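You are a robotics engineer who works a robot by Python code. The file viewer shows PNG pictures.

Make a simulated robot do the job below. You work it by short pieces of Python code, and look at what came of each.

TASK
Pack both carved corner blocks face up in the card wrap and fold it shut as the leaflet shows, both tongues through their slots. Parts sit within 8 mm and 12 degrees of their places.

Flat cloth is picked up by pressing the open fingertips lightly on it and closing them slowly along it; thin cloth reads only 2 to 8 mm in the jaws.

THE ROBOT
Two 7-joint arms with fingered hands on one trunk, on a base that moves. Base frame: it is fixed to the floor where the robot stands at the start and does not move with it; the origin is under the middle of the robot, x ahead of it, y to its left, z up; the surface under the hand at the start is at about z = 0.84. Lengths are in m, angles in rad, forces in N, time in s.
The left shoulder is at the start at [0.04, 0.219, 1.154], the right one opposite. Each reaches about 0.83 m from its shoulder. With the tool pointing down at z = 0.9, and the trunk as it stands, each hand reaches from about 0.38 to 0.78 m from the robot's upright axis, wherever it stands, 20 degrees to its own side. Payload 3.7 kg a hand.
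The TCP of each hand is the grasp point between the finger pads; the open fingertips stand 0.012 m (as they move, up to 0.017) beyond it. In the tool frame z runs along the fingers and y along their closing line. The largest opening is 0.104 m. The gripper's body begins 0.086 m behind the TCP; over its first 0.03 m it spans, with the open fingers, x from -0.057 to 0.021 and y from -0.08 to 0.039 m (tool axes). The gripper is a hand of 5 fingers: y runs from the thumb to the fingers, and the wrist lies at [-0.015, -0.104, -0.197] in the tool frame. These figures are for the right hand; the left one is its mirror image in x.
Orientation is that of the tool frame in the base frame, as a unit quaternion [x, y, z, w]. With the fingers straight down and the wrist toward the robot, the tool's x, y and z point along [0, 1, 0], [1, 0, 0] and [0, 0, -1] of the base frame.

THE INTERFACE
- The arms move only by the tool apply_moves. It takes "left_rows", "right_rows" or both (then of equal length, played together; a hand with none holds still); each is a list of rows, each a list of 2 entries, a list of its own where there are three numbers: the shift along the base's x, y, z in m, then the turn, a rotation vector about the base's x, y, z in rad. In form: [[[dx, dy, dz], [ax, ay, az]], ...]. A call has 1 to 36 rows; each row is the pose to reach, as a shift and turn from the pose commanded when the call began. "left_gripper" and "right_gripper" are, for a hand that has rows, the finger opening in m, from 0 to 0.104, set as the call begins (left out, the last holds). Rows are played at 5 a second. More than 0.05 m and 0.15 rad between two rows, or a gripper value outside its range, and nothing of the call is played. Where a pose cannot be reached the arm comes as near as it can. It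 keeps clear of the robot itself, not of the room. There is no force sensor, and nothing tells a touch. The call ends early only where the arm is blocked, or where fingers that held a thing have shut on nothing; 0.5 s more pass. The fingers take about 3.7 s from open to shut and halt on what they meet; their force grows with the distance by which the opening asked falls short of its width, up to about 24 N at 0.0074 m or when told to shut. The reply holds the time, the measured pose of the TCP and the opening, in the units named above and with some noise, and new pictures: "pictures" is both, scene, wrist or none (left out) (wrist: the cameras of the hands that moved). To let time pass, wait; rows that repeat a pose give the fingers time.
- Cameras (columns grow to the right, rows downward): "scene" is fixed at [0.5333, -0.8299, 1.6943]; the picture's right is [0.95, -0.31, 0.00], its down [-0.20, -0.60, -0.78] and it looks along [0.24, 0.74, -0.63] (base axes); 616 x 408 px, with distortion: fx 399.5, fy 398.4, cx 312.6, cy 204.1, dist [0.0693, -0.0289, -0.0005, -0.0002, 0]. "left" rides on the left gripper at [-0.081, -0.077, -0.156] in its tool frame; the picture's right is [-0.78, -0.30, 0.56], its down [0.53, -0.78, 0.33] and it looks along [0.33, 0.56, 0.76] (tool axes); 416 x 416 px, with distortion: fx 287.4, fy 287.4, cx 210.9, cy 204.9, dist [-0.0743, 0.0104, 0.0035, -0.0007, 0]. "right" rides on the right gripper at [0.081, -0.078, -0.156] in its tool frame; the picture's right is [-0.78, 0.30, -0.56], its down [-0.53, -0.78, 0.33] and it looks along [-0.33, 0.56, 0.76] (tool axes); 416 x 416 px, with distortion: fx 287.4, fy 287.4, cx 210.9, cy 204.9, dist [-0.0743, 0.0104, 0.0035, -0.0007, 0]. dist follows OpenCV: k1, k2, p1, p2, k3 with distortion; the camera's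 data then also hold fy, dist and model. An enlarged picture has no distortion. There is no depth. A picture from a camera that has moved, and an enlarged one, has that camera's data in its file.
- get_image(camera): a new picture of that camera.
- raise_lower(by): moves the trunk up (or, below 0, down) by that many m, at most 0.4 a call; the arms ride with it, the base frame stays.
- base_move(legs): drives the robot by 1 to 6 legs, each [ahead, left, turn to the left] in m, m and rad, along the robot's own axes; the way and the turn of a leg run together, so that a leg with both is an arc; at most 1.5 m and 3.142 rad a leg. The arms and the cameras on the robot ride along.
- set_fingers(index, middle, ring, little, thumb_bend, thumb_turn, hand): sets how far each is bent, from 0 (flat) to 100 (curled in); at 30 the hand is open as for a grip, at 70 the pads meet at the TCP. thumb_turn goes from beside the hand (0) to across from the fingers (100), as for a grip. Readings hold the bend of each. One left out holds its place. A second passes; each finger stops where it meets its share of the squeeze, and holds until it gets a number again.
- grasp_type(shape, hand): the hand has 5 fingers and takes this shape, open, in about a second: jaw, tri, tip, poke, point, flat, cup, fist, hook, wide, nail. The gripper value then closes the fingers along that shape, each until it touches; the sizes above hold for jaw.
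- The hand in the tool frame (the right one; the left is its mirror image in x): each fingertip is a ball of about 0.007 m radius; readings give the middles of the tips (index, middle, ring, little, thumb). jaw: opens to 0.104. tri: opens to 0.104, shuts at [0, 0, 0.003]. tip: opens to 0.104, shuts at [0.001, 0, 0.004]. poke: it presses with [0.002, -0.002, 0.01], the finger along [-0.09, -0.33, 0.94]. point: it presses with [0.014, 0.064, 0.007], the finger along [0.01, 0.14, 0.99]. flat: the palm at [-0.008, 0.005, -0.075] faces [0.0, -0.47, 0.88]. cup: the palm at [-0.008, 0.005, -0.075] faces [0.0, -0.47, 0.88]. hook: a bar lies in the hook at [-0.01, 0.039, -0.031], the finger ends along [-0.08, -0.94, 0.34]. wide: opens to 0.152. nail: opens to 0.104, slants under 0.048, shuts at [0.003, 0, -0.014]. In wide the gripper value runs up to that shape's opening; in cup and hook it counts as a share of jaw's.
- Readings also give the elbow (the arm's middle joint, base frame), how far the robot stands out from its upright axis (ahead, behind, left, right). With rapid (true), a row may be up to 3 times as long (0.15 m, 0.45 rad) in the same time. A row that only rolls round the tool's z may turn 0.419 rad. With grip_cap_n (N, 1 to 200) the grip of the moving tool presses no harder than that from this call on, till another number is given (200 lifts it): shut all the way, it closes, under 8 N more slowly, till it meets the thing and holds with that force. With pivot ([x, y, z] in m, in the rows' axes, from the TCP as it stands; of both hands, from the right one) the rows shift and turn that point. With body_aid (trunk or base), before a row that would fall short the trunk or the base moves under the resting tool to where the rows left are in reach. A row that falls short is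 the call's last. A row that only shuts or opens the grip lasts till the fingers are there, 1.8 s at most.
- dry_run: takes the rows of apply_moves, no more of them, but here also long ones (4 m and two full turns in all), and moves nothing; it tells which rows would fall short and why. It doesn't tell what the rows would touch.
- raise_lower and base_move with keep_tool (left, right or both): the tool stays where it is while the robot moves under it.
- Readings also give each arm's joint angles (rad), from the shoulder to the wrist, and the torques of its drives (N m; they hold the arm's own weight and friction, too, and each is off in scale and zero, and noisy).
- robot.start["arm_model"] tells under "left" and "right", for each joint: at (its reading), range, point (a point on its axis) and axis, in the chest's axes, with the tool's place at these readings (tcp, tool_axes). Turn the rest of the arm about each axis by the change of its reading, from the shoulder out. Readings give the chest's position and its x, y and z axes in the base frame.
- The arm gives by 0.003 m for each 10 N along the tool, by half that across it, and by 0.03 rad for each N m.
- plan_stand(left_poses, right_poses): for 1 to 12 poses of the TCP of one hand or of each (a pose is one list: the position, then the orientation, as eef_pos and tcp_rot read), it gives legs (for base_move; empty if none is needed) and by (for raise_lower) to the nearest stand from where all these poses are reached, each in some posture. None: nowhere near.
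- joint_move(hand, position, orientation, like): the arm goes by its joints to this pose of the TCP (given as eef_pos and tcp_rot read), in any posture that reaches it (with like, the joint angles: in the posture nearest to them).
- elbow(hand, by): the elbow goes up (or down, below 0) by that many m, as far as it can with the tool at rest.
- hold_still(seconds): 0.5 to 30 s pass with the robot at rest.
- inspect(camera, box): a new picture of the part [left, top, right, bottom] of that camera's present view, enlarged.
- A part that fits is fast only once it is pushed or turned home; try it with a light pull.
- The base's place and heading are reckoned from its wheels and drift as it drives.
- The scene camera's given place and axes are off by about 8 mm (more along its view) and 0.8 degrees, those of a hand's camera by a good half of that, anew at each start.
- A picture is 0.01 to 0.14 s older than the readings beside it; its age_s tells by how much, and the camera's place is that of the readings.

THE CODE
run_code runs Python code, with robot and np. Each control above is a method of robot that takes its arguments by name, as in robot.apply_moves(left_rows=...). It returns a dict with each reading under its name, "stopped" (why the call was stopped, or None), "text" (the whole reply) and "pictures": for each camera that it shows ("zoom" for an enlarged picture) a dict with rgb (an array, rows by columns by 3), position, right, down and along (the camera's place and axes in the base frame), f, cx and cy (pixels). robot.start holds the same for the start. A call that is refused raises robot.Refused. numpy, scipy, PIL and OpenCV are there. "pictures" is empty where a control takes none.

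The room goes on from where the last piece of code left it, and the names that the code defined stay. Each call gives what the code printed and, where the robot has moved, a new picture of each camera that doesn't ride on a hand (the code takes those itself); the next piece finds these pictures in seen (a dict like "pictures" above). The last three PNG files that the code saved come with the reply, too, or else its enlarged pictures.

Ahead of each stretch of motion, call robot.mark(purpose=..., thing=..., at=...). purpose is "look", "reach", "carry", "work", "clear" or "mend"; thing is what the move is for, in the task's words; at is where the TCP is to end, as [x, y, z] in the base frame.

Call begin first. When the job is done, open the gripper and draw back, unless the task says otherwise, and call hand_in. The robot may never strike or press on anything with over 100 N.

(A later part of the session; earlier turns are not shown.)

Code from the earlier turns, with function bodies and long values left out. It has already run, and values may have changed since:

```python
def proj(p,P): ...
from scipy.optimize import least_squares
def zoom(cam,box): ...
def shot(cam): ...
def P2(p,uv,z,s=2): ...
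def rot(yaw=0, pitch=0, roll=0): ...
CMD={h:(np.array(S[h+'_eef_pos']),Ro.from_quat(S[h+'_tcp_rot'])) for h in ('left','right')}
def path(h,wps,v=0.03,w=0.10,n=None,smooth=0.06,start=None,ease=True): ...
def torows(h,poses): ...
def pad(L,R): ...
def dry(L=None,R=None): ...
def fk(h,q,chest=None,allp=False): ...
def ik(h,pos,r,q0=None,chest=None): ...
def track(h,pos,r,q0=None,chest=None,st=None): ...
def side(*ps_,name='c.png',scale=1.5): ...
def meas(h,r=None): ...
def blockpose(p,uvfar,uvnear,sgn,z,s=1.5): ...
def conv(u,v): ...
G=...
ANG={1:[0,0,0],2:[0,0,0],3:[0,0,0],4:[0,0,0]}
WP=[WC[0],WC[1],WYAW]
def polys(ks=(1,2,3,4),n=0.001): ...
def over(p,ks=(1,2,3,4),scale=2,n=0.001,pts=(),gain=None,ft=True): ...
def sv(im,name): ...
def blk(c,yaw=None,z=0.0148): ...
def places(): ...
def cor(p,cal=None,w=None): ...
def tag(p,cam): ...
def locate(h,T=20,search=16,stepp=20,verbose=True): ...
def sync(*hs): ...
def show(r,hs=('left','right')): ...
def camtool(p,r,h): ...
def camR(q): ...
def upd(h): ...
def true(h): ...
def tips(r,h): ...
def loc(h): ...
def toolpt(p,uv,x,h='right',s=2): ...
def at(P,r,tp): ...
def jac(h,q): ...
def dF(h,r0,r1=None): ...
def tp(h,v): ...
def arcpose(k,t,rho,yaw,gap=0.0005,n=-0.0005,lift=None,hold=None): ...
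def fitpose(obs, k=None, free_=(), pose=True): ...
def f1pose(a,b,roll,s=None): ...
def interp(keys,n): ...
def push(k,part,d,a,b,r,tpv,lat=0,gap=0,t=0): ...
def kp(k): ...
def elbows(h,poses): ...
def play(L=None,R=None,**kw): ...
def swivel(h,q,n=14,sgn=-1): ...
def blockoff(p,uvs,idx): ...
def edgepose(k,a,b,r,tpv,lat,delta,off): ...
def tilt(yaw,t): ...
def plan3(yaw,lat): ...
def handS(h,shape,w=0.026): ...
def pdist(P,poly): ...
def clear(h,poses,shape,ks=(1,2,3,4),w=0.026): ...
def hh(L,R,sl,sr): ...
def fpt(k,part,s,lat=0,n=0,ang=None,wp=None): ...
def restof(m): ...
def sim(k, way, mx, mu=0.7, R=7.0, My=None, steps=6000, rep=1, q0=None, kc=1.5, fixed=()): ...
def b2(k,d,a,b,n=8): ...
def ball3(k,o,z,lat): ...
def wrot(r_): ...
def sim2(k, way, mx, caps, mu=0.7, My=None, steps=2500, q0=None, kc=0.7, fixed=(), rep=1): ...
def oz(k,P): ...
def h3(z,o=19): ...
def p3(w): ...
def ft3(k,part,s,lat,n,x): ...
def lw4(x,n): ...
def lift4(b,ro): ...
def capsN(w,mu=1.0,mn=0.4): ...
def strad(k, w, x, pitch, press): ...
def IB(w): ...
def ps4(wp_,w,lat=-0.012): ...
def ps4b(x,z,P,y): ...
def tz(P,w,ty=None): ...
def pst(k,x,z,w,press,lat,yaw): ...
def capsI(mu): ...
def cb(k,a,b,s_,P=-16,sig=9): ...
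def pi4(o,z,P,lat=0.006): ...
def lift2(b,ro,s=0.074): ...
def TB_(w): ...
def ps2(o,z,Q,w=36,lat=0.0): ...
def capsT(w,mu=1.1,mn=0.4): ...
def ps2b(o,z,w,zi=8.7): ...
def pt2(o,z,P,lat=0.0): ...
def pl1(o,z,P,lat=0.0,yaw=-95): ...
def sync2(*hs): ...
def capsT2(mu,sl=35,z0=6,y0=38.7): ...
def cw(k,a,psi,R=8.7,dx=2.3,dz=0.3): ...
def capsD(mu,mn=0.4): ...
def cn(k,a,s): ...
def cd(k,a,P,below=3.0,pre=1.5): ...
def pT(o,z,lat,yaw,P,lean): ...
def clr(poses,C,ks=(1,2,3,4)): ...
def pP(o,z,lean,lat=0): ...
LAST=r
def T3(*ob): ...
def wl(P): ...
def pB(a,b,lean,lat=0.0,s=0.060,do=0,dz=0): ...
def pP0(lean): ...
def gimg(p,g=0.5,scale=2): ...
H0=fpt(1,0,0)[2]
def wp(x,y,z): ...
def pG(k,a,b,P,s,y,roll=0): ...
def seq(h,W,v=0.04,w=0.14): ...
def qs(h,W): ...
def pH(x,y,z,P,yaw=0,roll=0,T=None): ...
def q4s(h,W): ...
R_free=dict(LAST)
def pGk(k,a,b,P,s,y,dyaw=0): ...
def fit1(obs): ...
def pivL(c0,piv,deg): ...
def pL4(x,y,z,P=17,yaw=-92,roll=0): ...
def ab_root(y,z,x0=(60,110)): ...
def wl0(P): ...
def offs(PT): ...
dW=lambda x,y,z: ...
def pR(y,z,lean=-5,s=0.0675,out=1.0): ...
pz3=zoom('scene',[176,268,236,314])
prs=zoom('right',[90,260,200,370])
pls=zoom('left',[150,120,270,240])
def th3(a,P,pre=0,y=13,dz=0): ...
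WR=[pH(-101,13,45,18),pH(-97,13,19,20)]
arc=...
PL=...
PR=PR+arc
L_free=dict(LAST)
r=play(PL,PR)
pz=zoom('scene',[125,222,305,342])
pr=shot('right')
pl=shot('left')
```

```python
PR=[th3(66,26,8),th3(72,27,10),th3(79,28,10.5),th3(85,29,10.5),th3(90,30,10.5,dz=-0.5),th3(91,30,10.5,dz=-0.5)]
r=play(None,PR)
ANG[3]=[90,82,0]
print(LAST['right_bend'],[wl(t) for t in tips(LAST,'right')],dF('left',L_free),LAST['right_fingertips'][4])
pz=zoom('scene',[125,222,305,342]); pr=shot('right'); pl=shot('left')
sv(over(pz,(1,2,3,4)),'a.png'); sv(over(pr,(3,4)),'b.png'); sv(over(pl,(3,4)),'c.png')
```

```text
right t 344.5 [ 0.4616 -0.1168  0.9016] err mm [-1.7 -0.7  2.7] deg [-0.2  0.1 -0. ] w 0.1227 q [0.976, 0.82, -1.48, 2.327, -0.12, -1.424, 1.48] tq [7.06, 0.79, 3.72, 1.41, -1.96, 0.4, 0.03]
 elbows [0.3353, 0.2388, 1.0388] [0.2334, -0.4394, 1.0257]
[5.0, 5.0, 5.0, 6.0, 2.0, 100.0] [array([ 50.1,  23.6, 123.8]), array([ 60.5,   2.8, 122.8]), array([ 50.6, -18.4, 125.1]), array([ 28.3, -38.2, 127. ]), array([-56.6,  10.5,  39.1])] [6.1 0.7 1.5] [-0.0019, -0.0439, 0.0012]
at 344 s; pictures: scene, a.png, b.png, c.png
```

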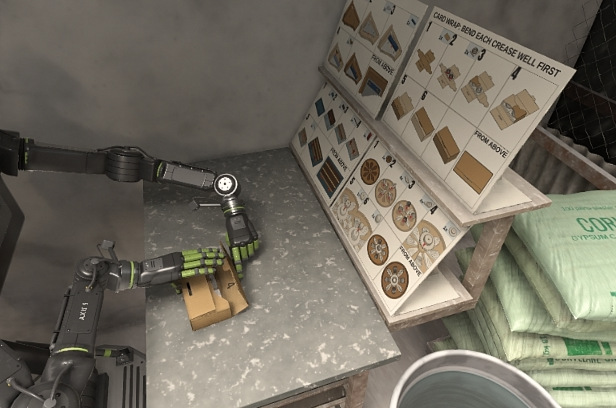

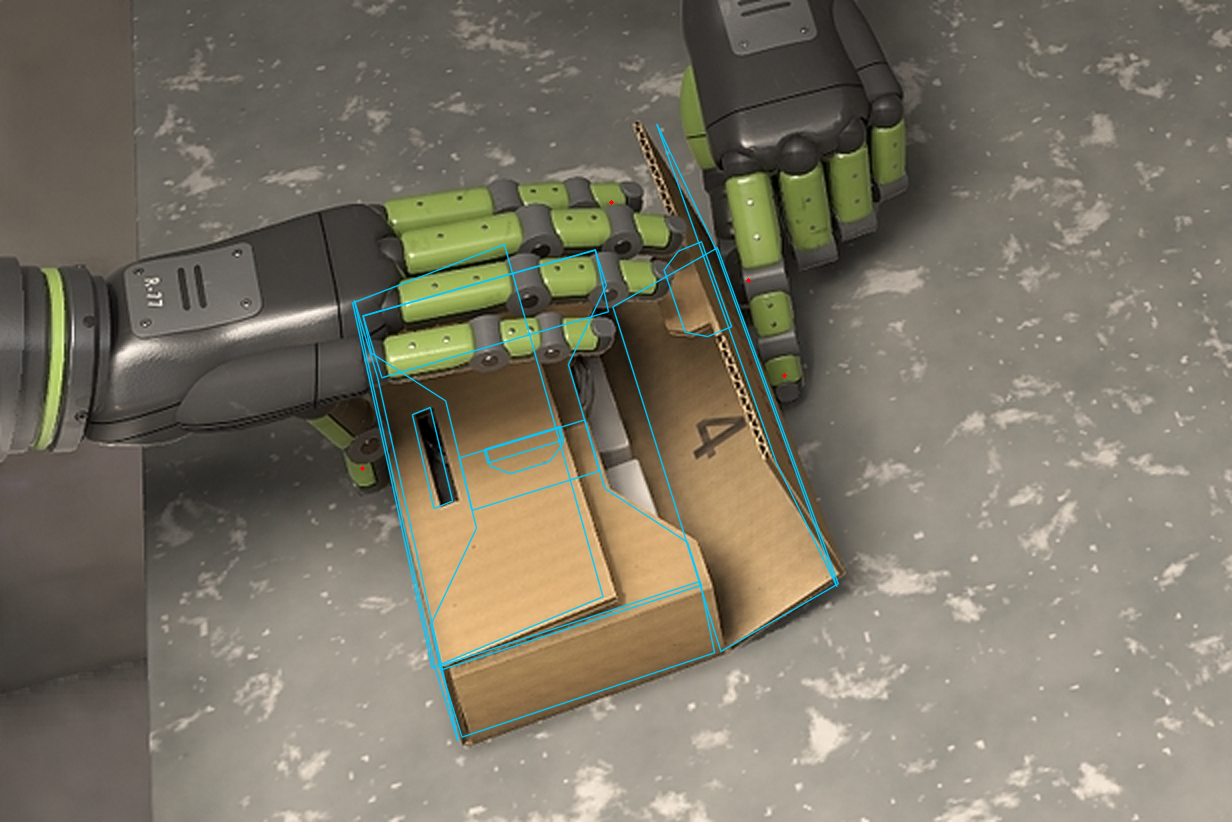

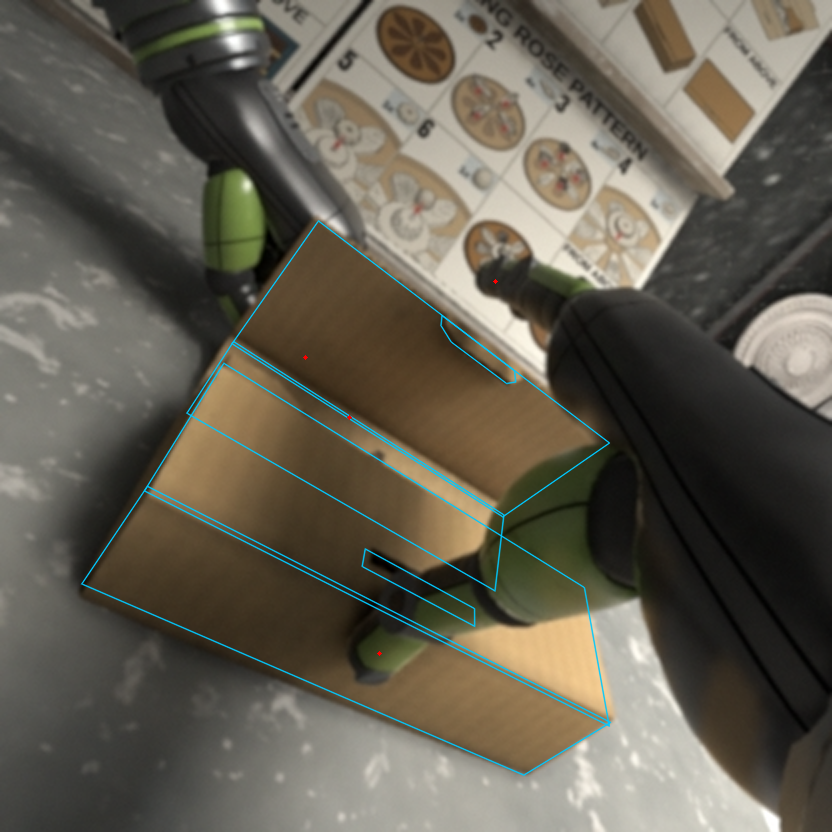

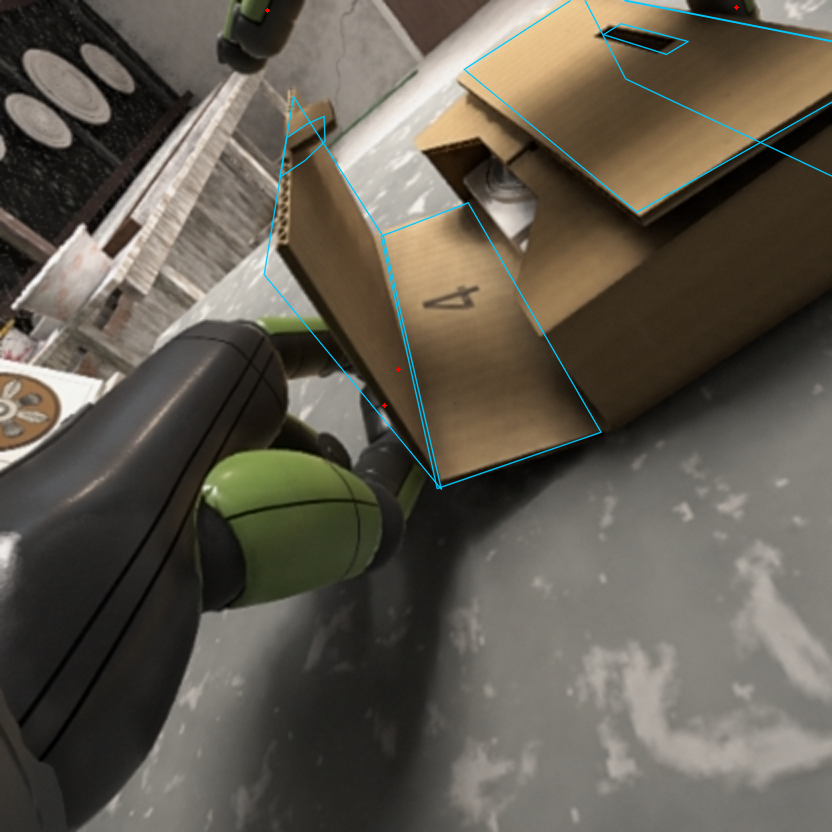

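```python
z=zoom('scene',[125,202,305,322]); pl=shot('left'); pr=shot('right')
sv(over(z,(3,4)),'a.png'); sv(over(pl,(3,4),gain=0.6),'b.png'); sv(over(pr,(3,4),gain=0.6),'c.png')
print(LAST['text'])
for h in ('left','right'): print(h,[wl(t) for t in tips(LAST,h)])
```

```text
t: 344.5
left_eef_pos: [0.591, -0.0441, 0.8335]
left_tcp_rot: [0.99, 0.027, 0.002, 0.141]
left_width: 0.0004
left_shape: point
left_bend: [29.0, 100.0, 100.0, 100.0, 99.0, 87.0]
left_fingertips: [[-0.0138, 0.0629, -0.0004], [0.0087, -0.0067, -0.0576], [0.0247, -0.0094, -0.0626], [0.0368, -0.01, -0.0671], [-0.0172, 0.0311, -0.0272]]
left_joint angles: [1.176, 0.127, -1.203, 0.691, 1.976, -1.051, -1.299]
left_joint torques: [13.85, -1.72, 1.77, 6.5, 0.84, -1.26, 0.14]
left_elbow: [0.3353, 0.2388, 1.0388]
right_eef_pos: [0.4648, -0.1185, 0.901]
right_tcp_rot: [0.654, 0.711, 0.187, 0.176]
right_width: 0.1227
right_shape: fingers
right_bend: [5.0, 5.0, 5.0, 6.0, 2.0, 100.0]
right_fingertips: [[0.011, 0.0908, -0.0192], [-0.0098, 0.0993, -0.0131], [-0.031, 0.0918, -0.0199], [-0.0508, 0.0734, -0.0326], [-0.0019, -0.0439, 0.0012]]
right_joint angles: [0.976, 0.82, -1.48, 2.327, -0.12, -1.424, 1.48]
right_joint torques: [7.06, 0.79, 3.72, 1.41, -1.96, 0.4, 0.03]
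right_elbow: [0.2334, -0.4394, 1.0257]
right joints allow a turn about the tool's z of: [1.396, -1.396]
trunk travel left (down, up): [-0.392, 0.08]
robot x, y, heading: [-0.0012, 0.0011, 0.002]
stands out: [0.653, 0.35, 0.316, 0.503]
chest position: [0.0011, -0.0009, 1.1532]
chest axes: [[1.0, -0.0001, -0.0021], [0.0001, 1.0, 0.0008], [0.0021, -0.0008, 1.0]]
left [array([100.5,  17.6,  11.9]), array([125.1, 100.1,  46.8]), array([141.2, 103.7,  50.8]), array([153.3, 105.3,  54.9]), array([98.1, 55.9, 28.5])]
right [array([ 50.1,  23.6, 123.8]), array([ 60.5,   2.8, 122.8]), array([ 50.6, -18.4, 125.1]), array([ 28.3, -38.2, 127. ]), array([-56.6,  10.5,  39.1])]
at 344 s; pictures: a.png, b.png, c.png
```

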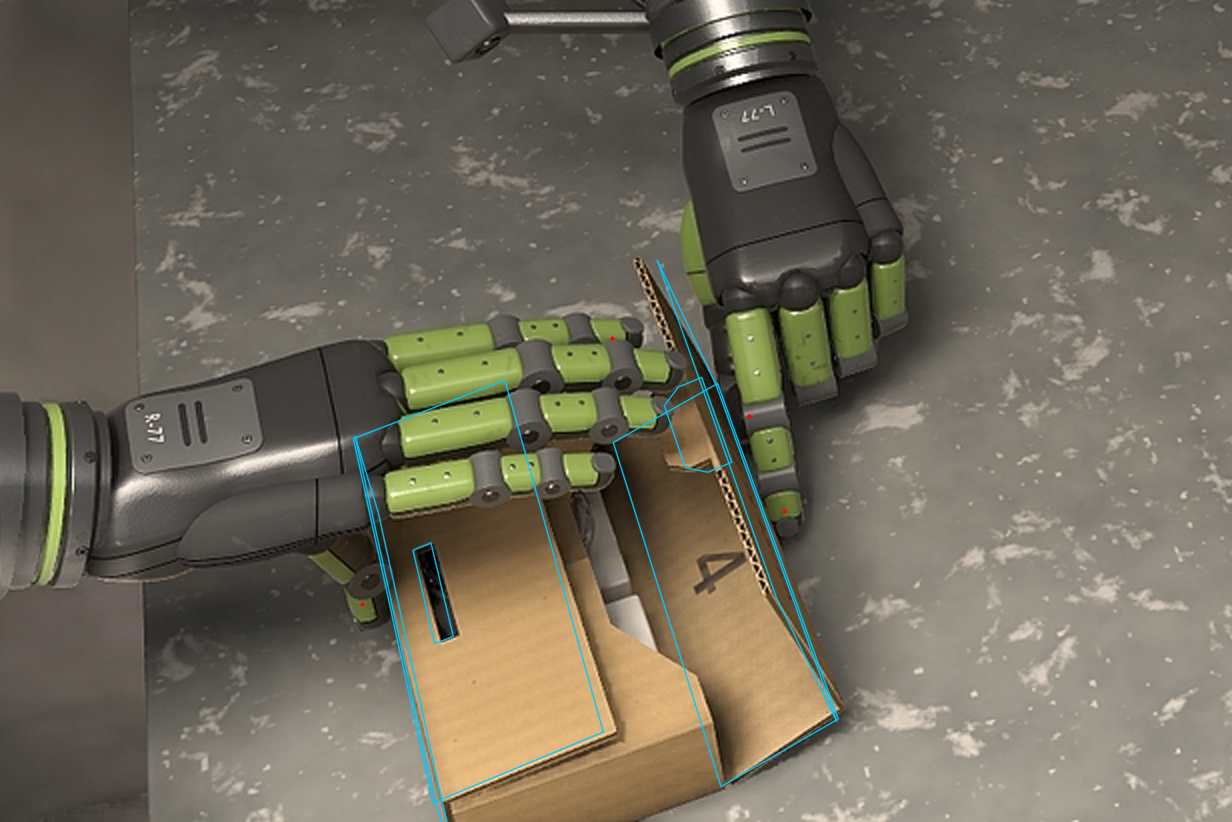

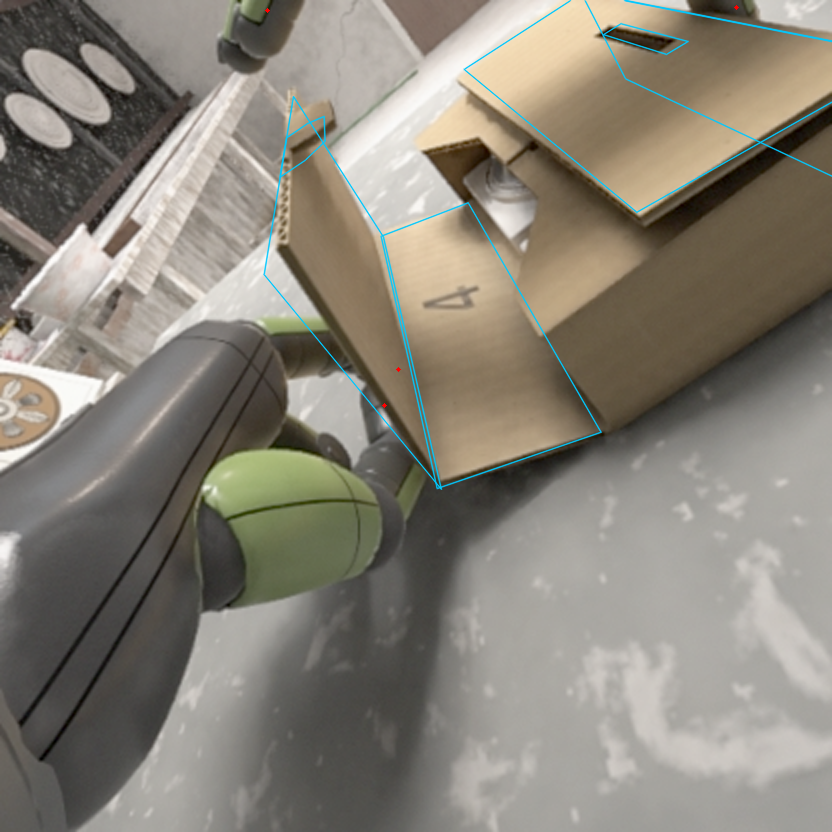

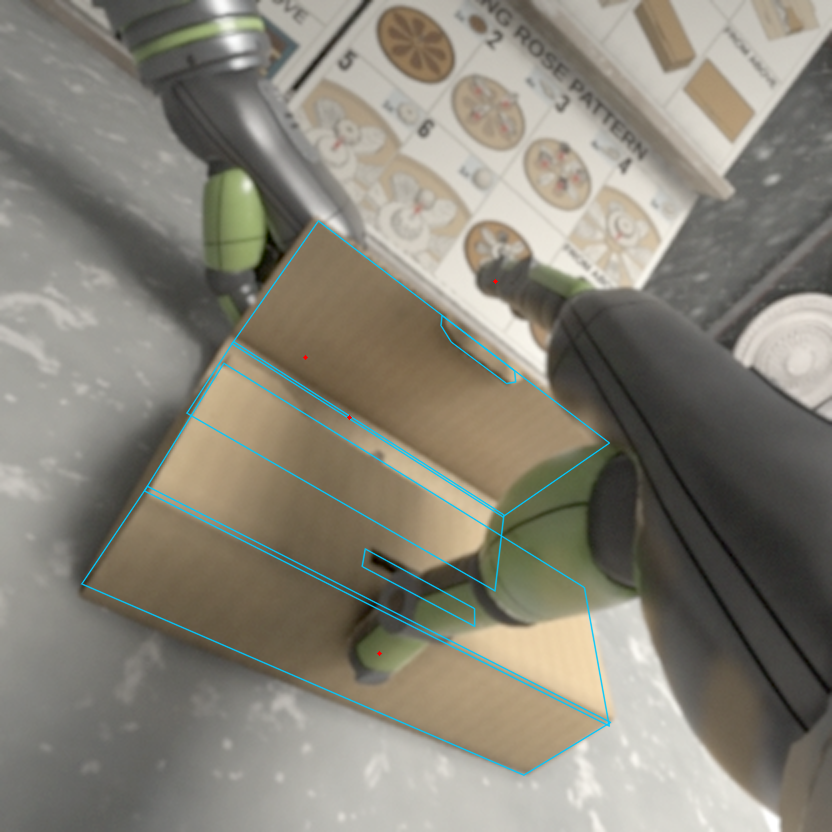

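```python
def b4(a,dx0=1.5):
    ar=np.radians(a)
    if a<=52: return np.array([47.5+dx0+48*np.cos(ar)+6.5,48*np.sin(ar)-5.1])
    s=48-7*np.radians(a-52)-1.5*min(1,(a-52)/20)
    return np.array([47.5+dx0+s*np.cos(ar)+8.2*np.sin(ar),s*np.sin(ar)-8.2*np.cos(ar)])
def l4(a,pre=3.2,dz=1.3,y=16):
    b=b4(a); return pL4(b[0]-pre,y,b[1]+dz)
for a in (21,30,40,52,60,70,78,85,90): print(a,b4(a).round(1))
W=[l4(a) for a in range(24,79,3)]
Lp=path('left',W,v=0.0035,smooth=0.02)
print(len(Lp))
robot.mark(purpose='work',thing='flap 4 of the card wrap',at=[float(v) for v in Lp[-1][0]])
r=play(Lp,None)
print(dF('left',L_free),dF('right',R_free))
for h in ('left','right'): print(h,[wl(t) for t in tips(LAST,h)[[0,4]]])
ANG[4]=[78,82,89]
z=zoom('scene',[125,222,305,342]); pl=shot('left'); pr=shot('right')
sv(over(z,(3,4)),'a.png'); sv(over(pl,(3,4),gain=0.6),'b.png'); sv(over(pr,(3,4),gain=0.6),'c.png')
```

```text
21 [100.3  12.1]
30 [97.1 18.9]
40 [92.3 25.8]
52 [85.1 32.7]
60 [79.3 36.1]
70 [71.9 39. ]
78 [66.  40.7]
85 [60.9 41.6]
90 [57.2 41.9]
17
left t 348.4 [ 0.5556 -0.0438  0.8625] err mm [ 1.9  2.6 -1.2] deg [0.5 0.1 0.2] w 0.0966 q [1.185, 0.281, -1.278, 1.047, 1.944, -0.956, -1.073] tq [13.91, -0.19, 3.27, 6.24, 0.82, -0.31, 0.12]
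 elbows [0.3281, 0.2887, 1.0456] [0.2325, -0.438, 1.024]
[2.1 0.8 1.2] [-6.2 -0.1 -1.4]
left [array([65.7, 18.7, 40.4]), array([61.4, 56.2, 58.5])]
right [array([ 49.4,  23.1, 123.4]), array([-54.1,   8.4,  39. ])]
at 348 s; pictures: scene, a.png, b.png, c.png
```

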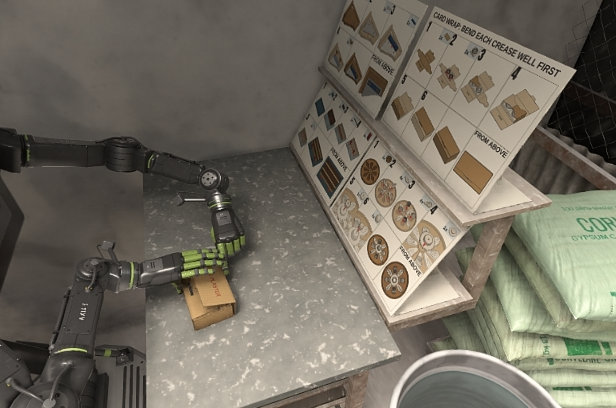

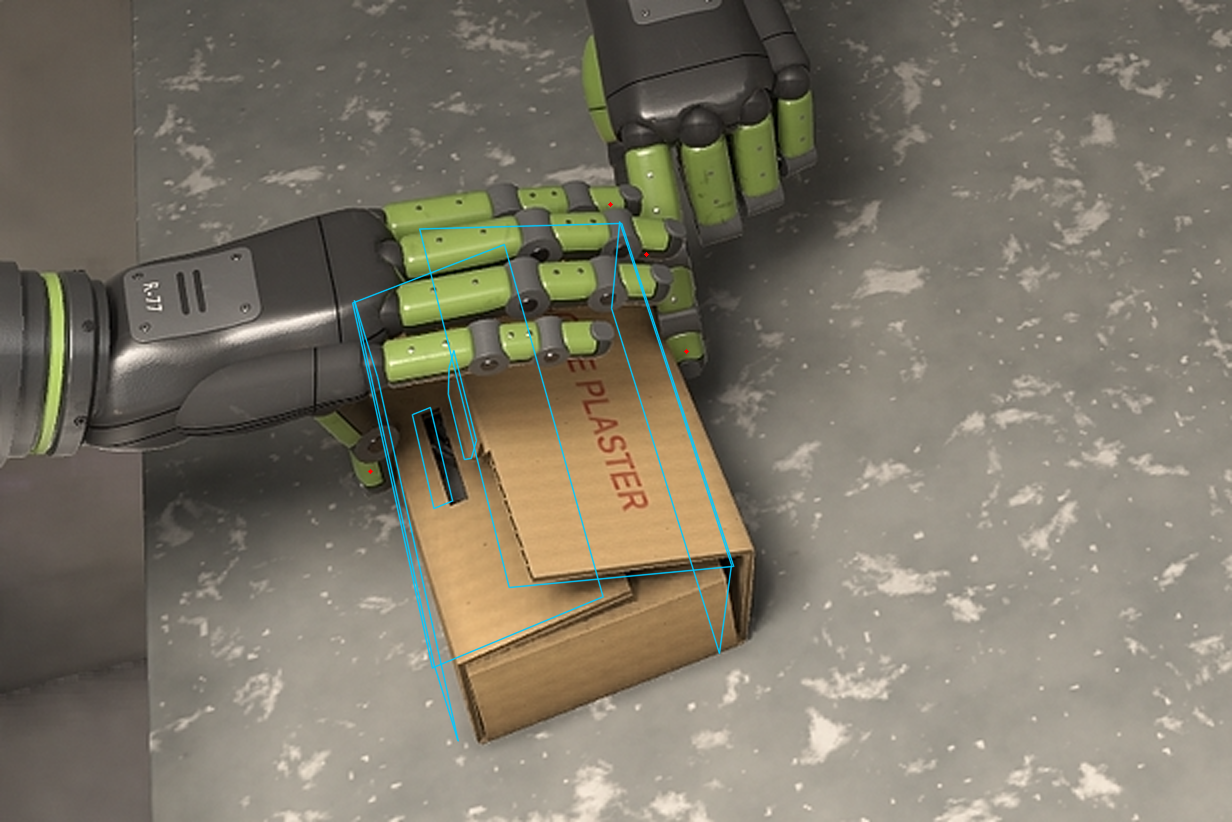

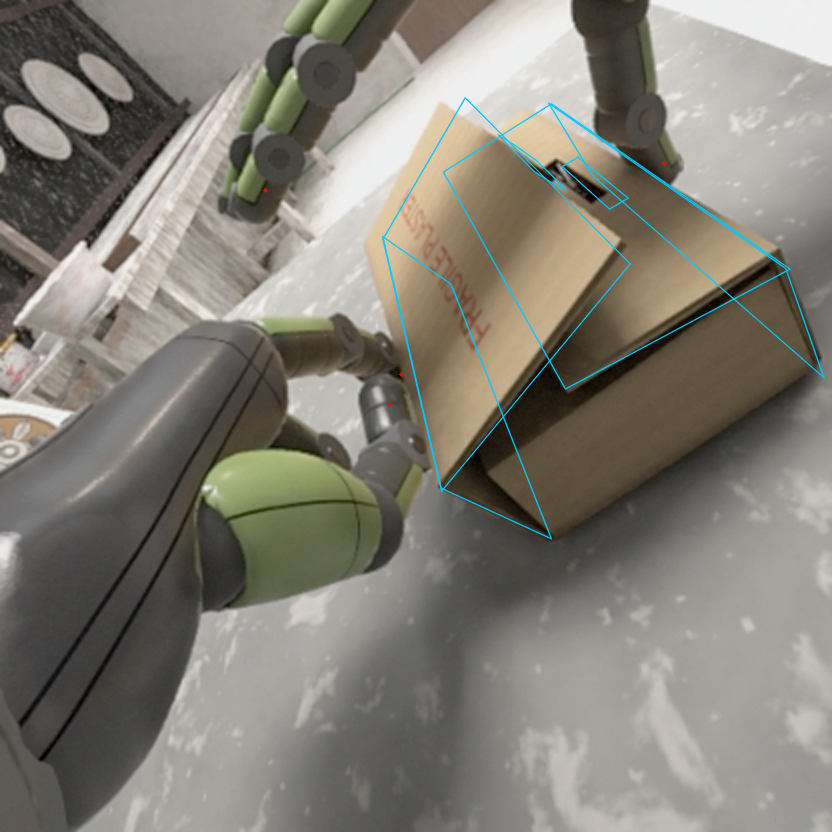

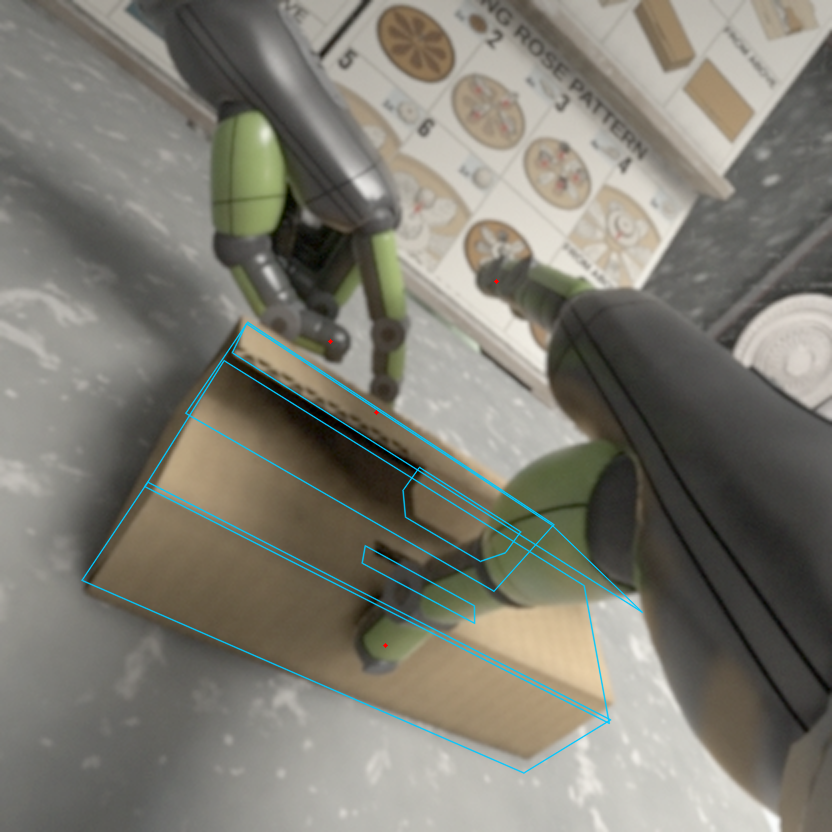

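```python
print(G[3],G[4])
def fit34(obs,fr=((3,0),(3,1),(4,0),(4,1)),pose=True):
    x0=np.array((list(WP) if pose else [])+[ANG[k][i] for k,i in fr],float); o=3 if pose else 0
    def un(x):
        A={k:list(v) for k,v in ANG.items()}
        for j,(k,i) in enumerate(fr): A[k][i]=x[o+j]
        return (list(x[:3]) if pose else list(WP)),A
    def f(x):
        w,A=un(x); out=[]
        for p,uv,(kk,part,s,lat,n) in obs:
            q=cor(p); P=fpt(kk,part,s,lat,n,ang=A[kk],wp=w); out.append((proj(q,P)-((np.array(uv)+.5)/2-.5))/q['f']*((P-q['position'])@q['along'])*1000)
        return np.concatenate(out)
    s=least_squares(f,x0,x_scale=([.001,.001,.3] if pose else [])+[1]*len(fr)); w,A=un(s.x); WP[:]=w; ANG.update(A)
    print('WP',np.round(WP,4),{k:np.round(ANG[k],1).tolist() for k in (3,4)},'res',s.fun.round(1))
hw=0.0885; L3=0.060; L4=0.0785
obs=[(z,(533,579),(4,1,L4,-hw,0)),(z,(751,551),(4,1,0,-hw,0)),(z,(749,640),(4,0,0,-hw,0)),(z,(457,660),(3,1,0,-hw,0)),(z,(482,742),(3,0,0,-hw,0)),(z,(631,592),(3,1,L3,-hw,0)),
(pl,(622,240),(4,1,L4,hw,0)),(pl,(441,101),(4,1,L4,-hw,-.001)),(pl,(441,486),(4,1,0,hw,0)),(pl,(553,538),(4,0,0,hw,0)),(pl,(780,255),(3,1,0,hw,0)),(pl,(822,362),(3,0,0,hw,0)),
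(pr,(84,591),(3,0,0,hw,0)),(pr,(528,757),(3,0,0,-hw,-.001))]
fit34(obs)
for h in ('left','right'): print(h,[wl(t) for t in tips(LAST,h)[[0,4]]])
z2=zoom('scene',[165,265,255,325]); zl=zoom('left',[235,45,335,145]); zr=zoom('right',[160,205,270,315])
sv(over(z2,(3,4),gain=0.8),'a.png'); sv(np.hstack([np.array(gimg(zl,0.7)),over(zl,(3,4),gain=0.6)]),'b.png'); sv(np.hstack([np.array(gimg(zr,0.6)),over(zr,(3,4),gain=0.6)]),'c.png')
```

```text
{'dir': [-1, 0, 0], 'o': 0.0475, 'h': 0.045, 'w': 0.0885, 'top': [(0, 0.0885), (0.06, 0.0885)], 'slot': (0.0122, 0.019, 0.023)} {'dir': [1, 0, 0], 'o': 0.0475, 'h': 0.048, 'w': 0.0885, 'top': [(0, 0.0885), (0.0785, 0.0885)], 'tongue': [(0, 0.0223), (0.009, 0.0223), (0.016, 0.0162)]}
WP [ 0.4856 -0.1285  7.9366] {3: [90.3, 84.7, 0.0], 4: [80.0, 77.7, 89.0]} res [ 0.3 -1.   0.4  0.5 -1.7  0.2  1.1  1.9  0.2 -0.2 -0.2  0.1  0.2  0.5  0.6 -0.   1.6  0.8  0.1  1.2  0.4  0.3 -0.3  0.8  2.1  0.1 -0.3  0.3]
left [array([62.9, 16.3, 40.4]), array([60.7, 54. , 58.5])]
right [array([ 46.9,  21.6, 123.4]), array([-57.4,  12.8,  39. ])]
at 348 s; pictures: a.png, b.png, c.png
```

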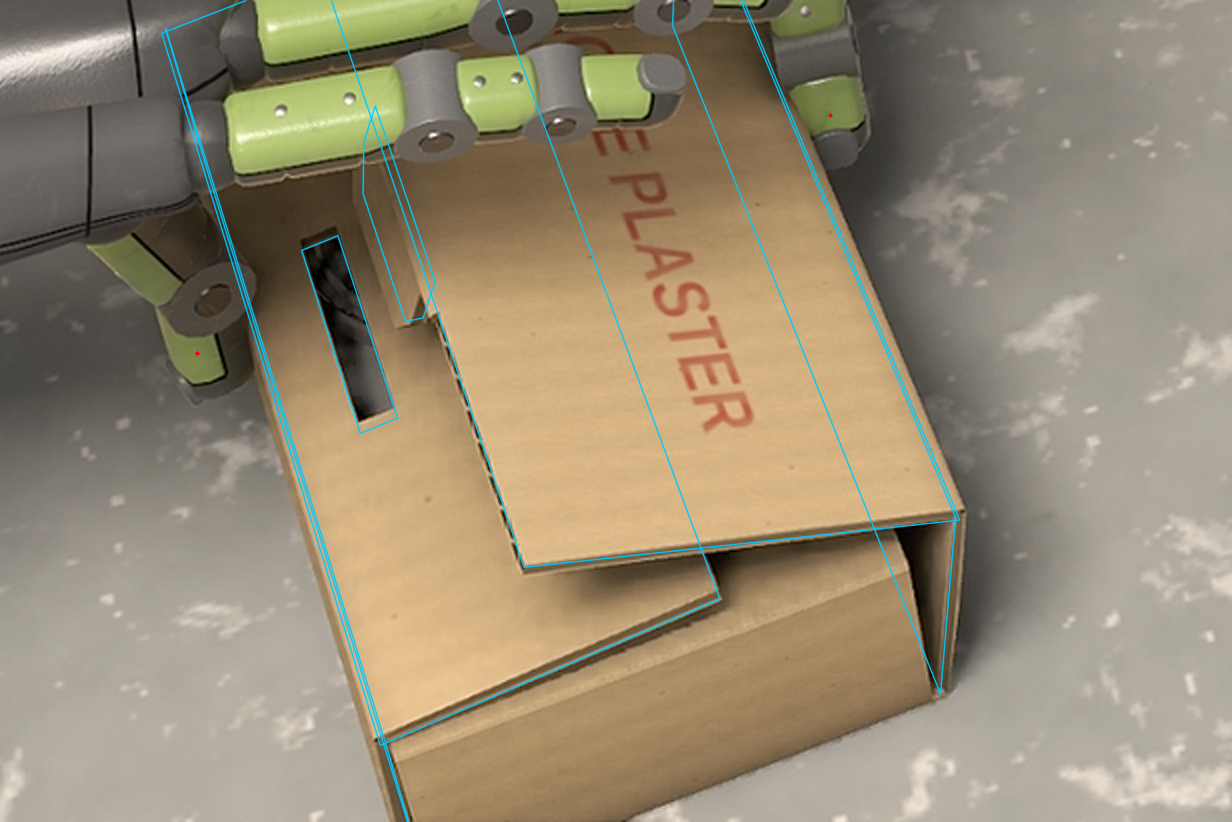

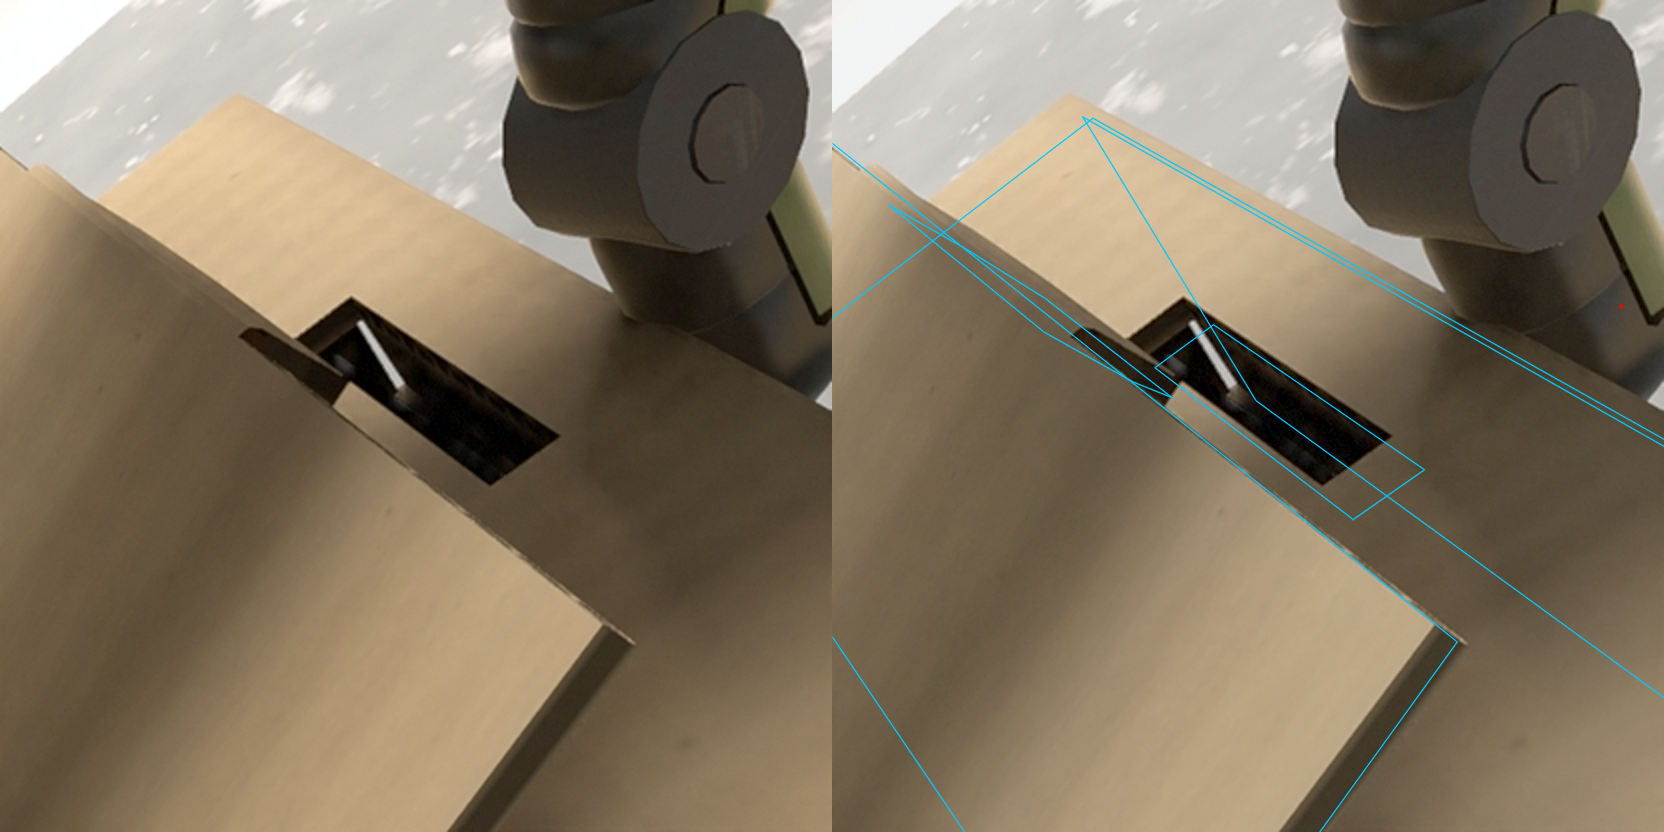

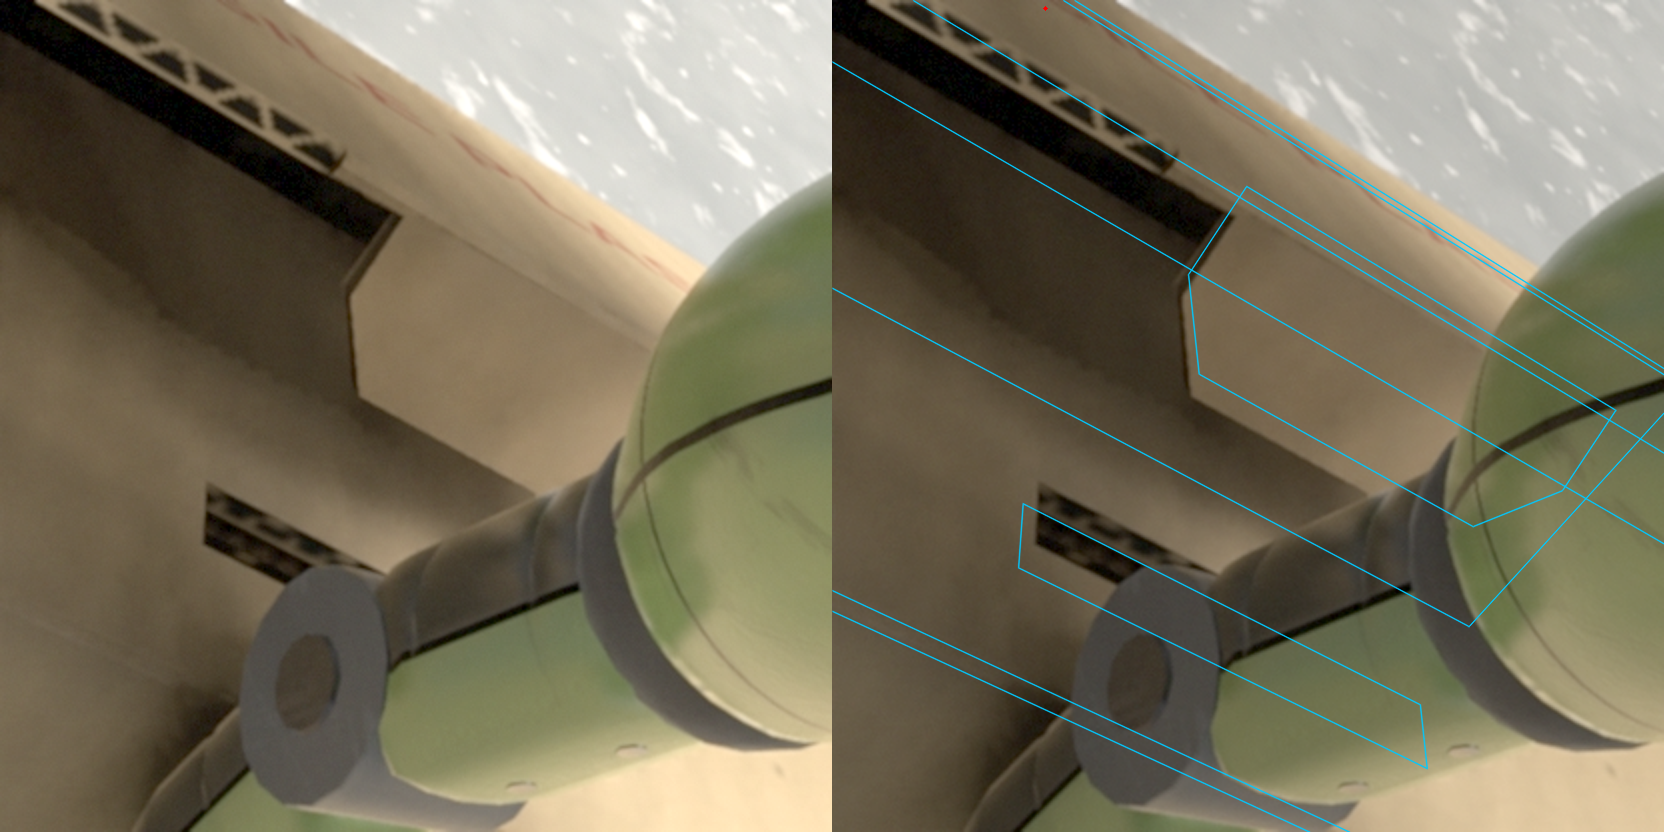

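```python
print('tongue tip +y outer',wl(T3((zr,358,396),(zl,347,381))))
print('neck +y top root',wl(T3((zr,347,151),(zl,238,335))))
print('slot +y far',wl(T3((zr,208,482),(zl,490,485))),wl(T3((zr,208,482),(zl,490,485),(z2,336,226))))
print('slot +y near',wl(T3((zr,204,543),(zl,559,436))),wl(T3((zr,204,543),(zl,559,436),(z2,300,238))))
print('slot -y near',wl(T3((z2,358,421),(zl,352,296))))
print('model tip outer',wl(fpt(4,2,0.016,0.0162,-0.001)),'root',wl(fpt(4,2,0,0.0223,0)))
print('model slot',wl(fpt(3,1,0.0122,0.023,-0.001)),wl(fpt(3,1,0.019,0.023,-0.001)))
def ony(p,uv,y):
    a=wl0(P2(p,uv,0.85)); b=wl0(P2(p,uv,0.95)); return (a+(b-a)*(y-a[1])/(b[1]-a[1])).round(1)
print('scene tip -y',ony(z2,(396,326),-16.2),'slot',ony(z2,(358,421),-23),ony(z2,(394,408),-23))
for a,b in ((80,77.7),(84,77.7),(86,77.7),(88,77.7),(90,77.7),(88,84),(88,90),(90,84),(90,90),(91,89)):
    print(a,b,'root',wl(fpt(4,2,0,0,0,ang=[a,b,88]))[[0,2]],'tip',wl(fpt(4,2,0.016,0,0,ang=[a,b,88]))[[0,2]])
```

```text
tongue tip +y outer [-23.8  15.9  61.4]
neck +y top root [-16.8  29.4  77.3]
slot +y far [-27.9  22.8  49.1] [-27.9  22.6  48.9]
slot +y near [-34.4  22.8  48.6] [-34.5  22.8  48.6]
slot -y near [-34.5 -23.7  49.1]
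model tip outer [-24.1  16.2  62.7] root [-16.9  22.3  77. ]
model slot [-35.2  23.   47. ] [-28.4  23.   47.6]
scene tip -y [-24.  -16.2  61.4] slot [-34.7 -23.   48.3] [-28.3 -23.   48.4]
80 77.7 root [-16.8  77.1] tip [-23.4  62.5]
84 77.7 root [-22.   72.4] tip [-27.6  57.4]
86 77.7 root [-24.5  69.9] tip [-29.5  54.7]
88 77.7 root [-26.9  67.4] tip [-31.4  52. ]
90 77.7 root [-29.2  64.7] tip [-33.2  49.2]
88 84 root [-28.6  58.9] tip [-31.3  43.1]
88 90 root [-29.3  50.7] tip [-30.4  34.7]
90 84 root [-30.6  56.2] tip [-32.8  40.4]
90 90 root [-31.  48.] tip [-31.6  32. ]
91 89 root [-31.8  48. ] tip [-32.4  32. ]
at 348 s; pictures: none, as the robot has not moved
```

```python
p0,r0=CMD['left']
Lp=path('left',[(p0+dW(-7.2,0,0.9),r0)],n=5)
robot.mark(purpose='work',thing='flap 4 of the card wrap',at=[float(v) for v in Lp[-1][0]])
r=play(Lp,None)
print(dF('left',L_free),dF('right',R_free))
for h in ('left','right'): print(h,[wl(t) for t in tips(LAST,h)[[0,4]]])
ANG[4]=[89.5,78.5,88]
def look3(bl=[235,45,335,145],br=[160,215,270,325],bs=[165,265,255,325]):
    global z2,zl,zr
    z2=zoom('scene',bs); zl=zoom('left',bl); zr=zoom('right',br)
    sv(over(z2,(3,4),gain=0.8,n=-0.001),'a.png'); sv(np.hstack([np.array(gimg(zl,0.7)),np.array(gimg(zr,0.6))]),'b.png')
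look3()
```

```text
left t 349.9 [ 0.5488 -0.045   0.8633] err mm [ 2.3  2.4 -1.3] deg [ 0.5 -0.   0.3] w 0.0 q [1.18, 0.3, -1.285, 1.1, 1.929, -0.935, -1.04] tq [13.49, 0.02, 3.72, 6.23, 0.94, -0.27, 0.13]
 elbows [0.33, 0.2927, 1.0436] [0.2325, -0.438, 1.024]
[2.2 0.8 0.8] [-5.7  0.3 -1.7]
left [array([55.2, 15.3, 41.1]), array([54.8, 55.1, 58.2])]
right [array([ 46.9,  21.5, 123.3]), array([-57.3,  12.7,  38.9])]
at 350 s; pictures: scene, a.png, b.png
```

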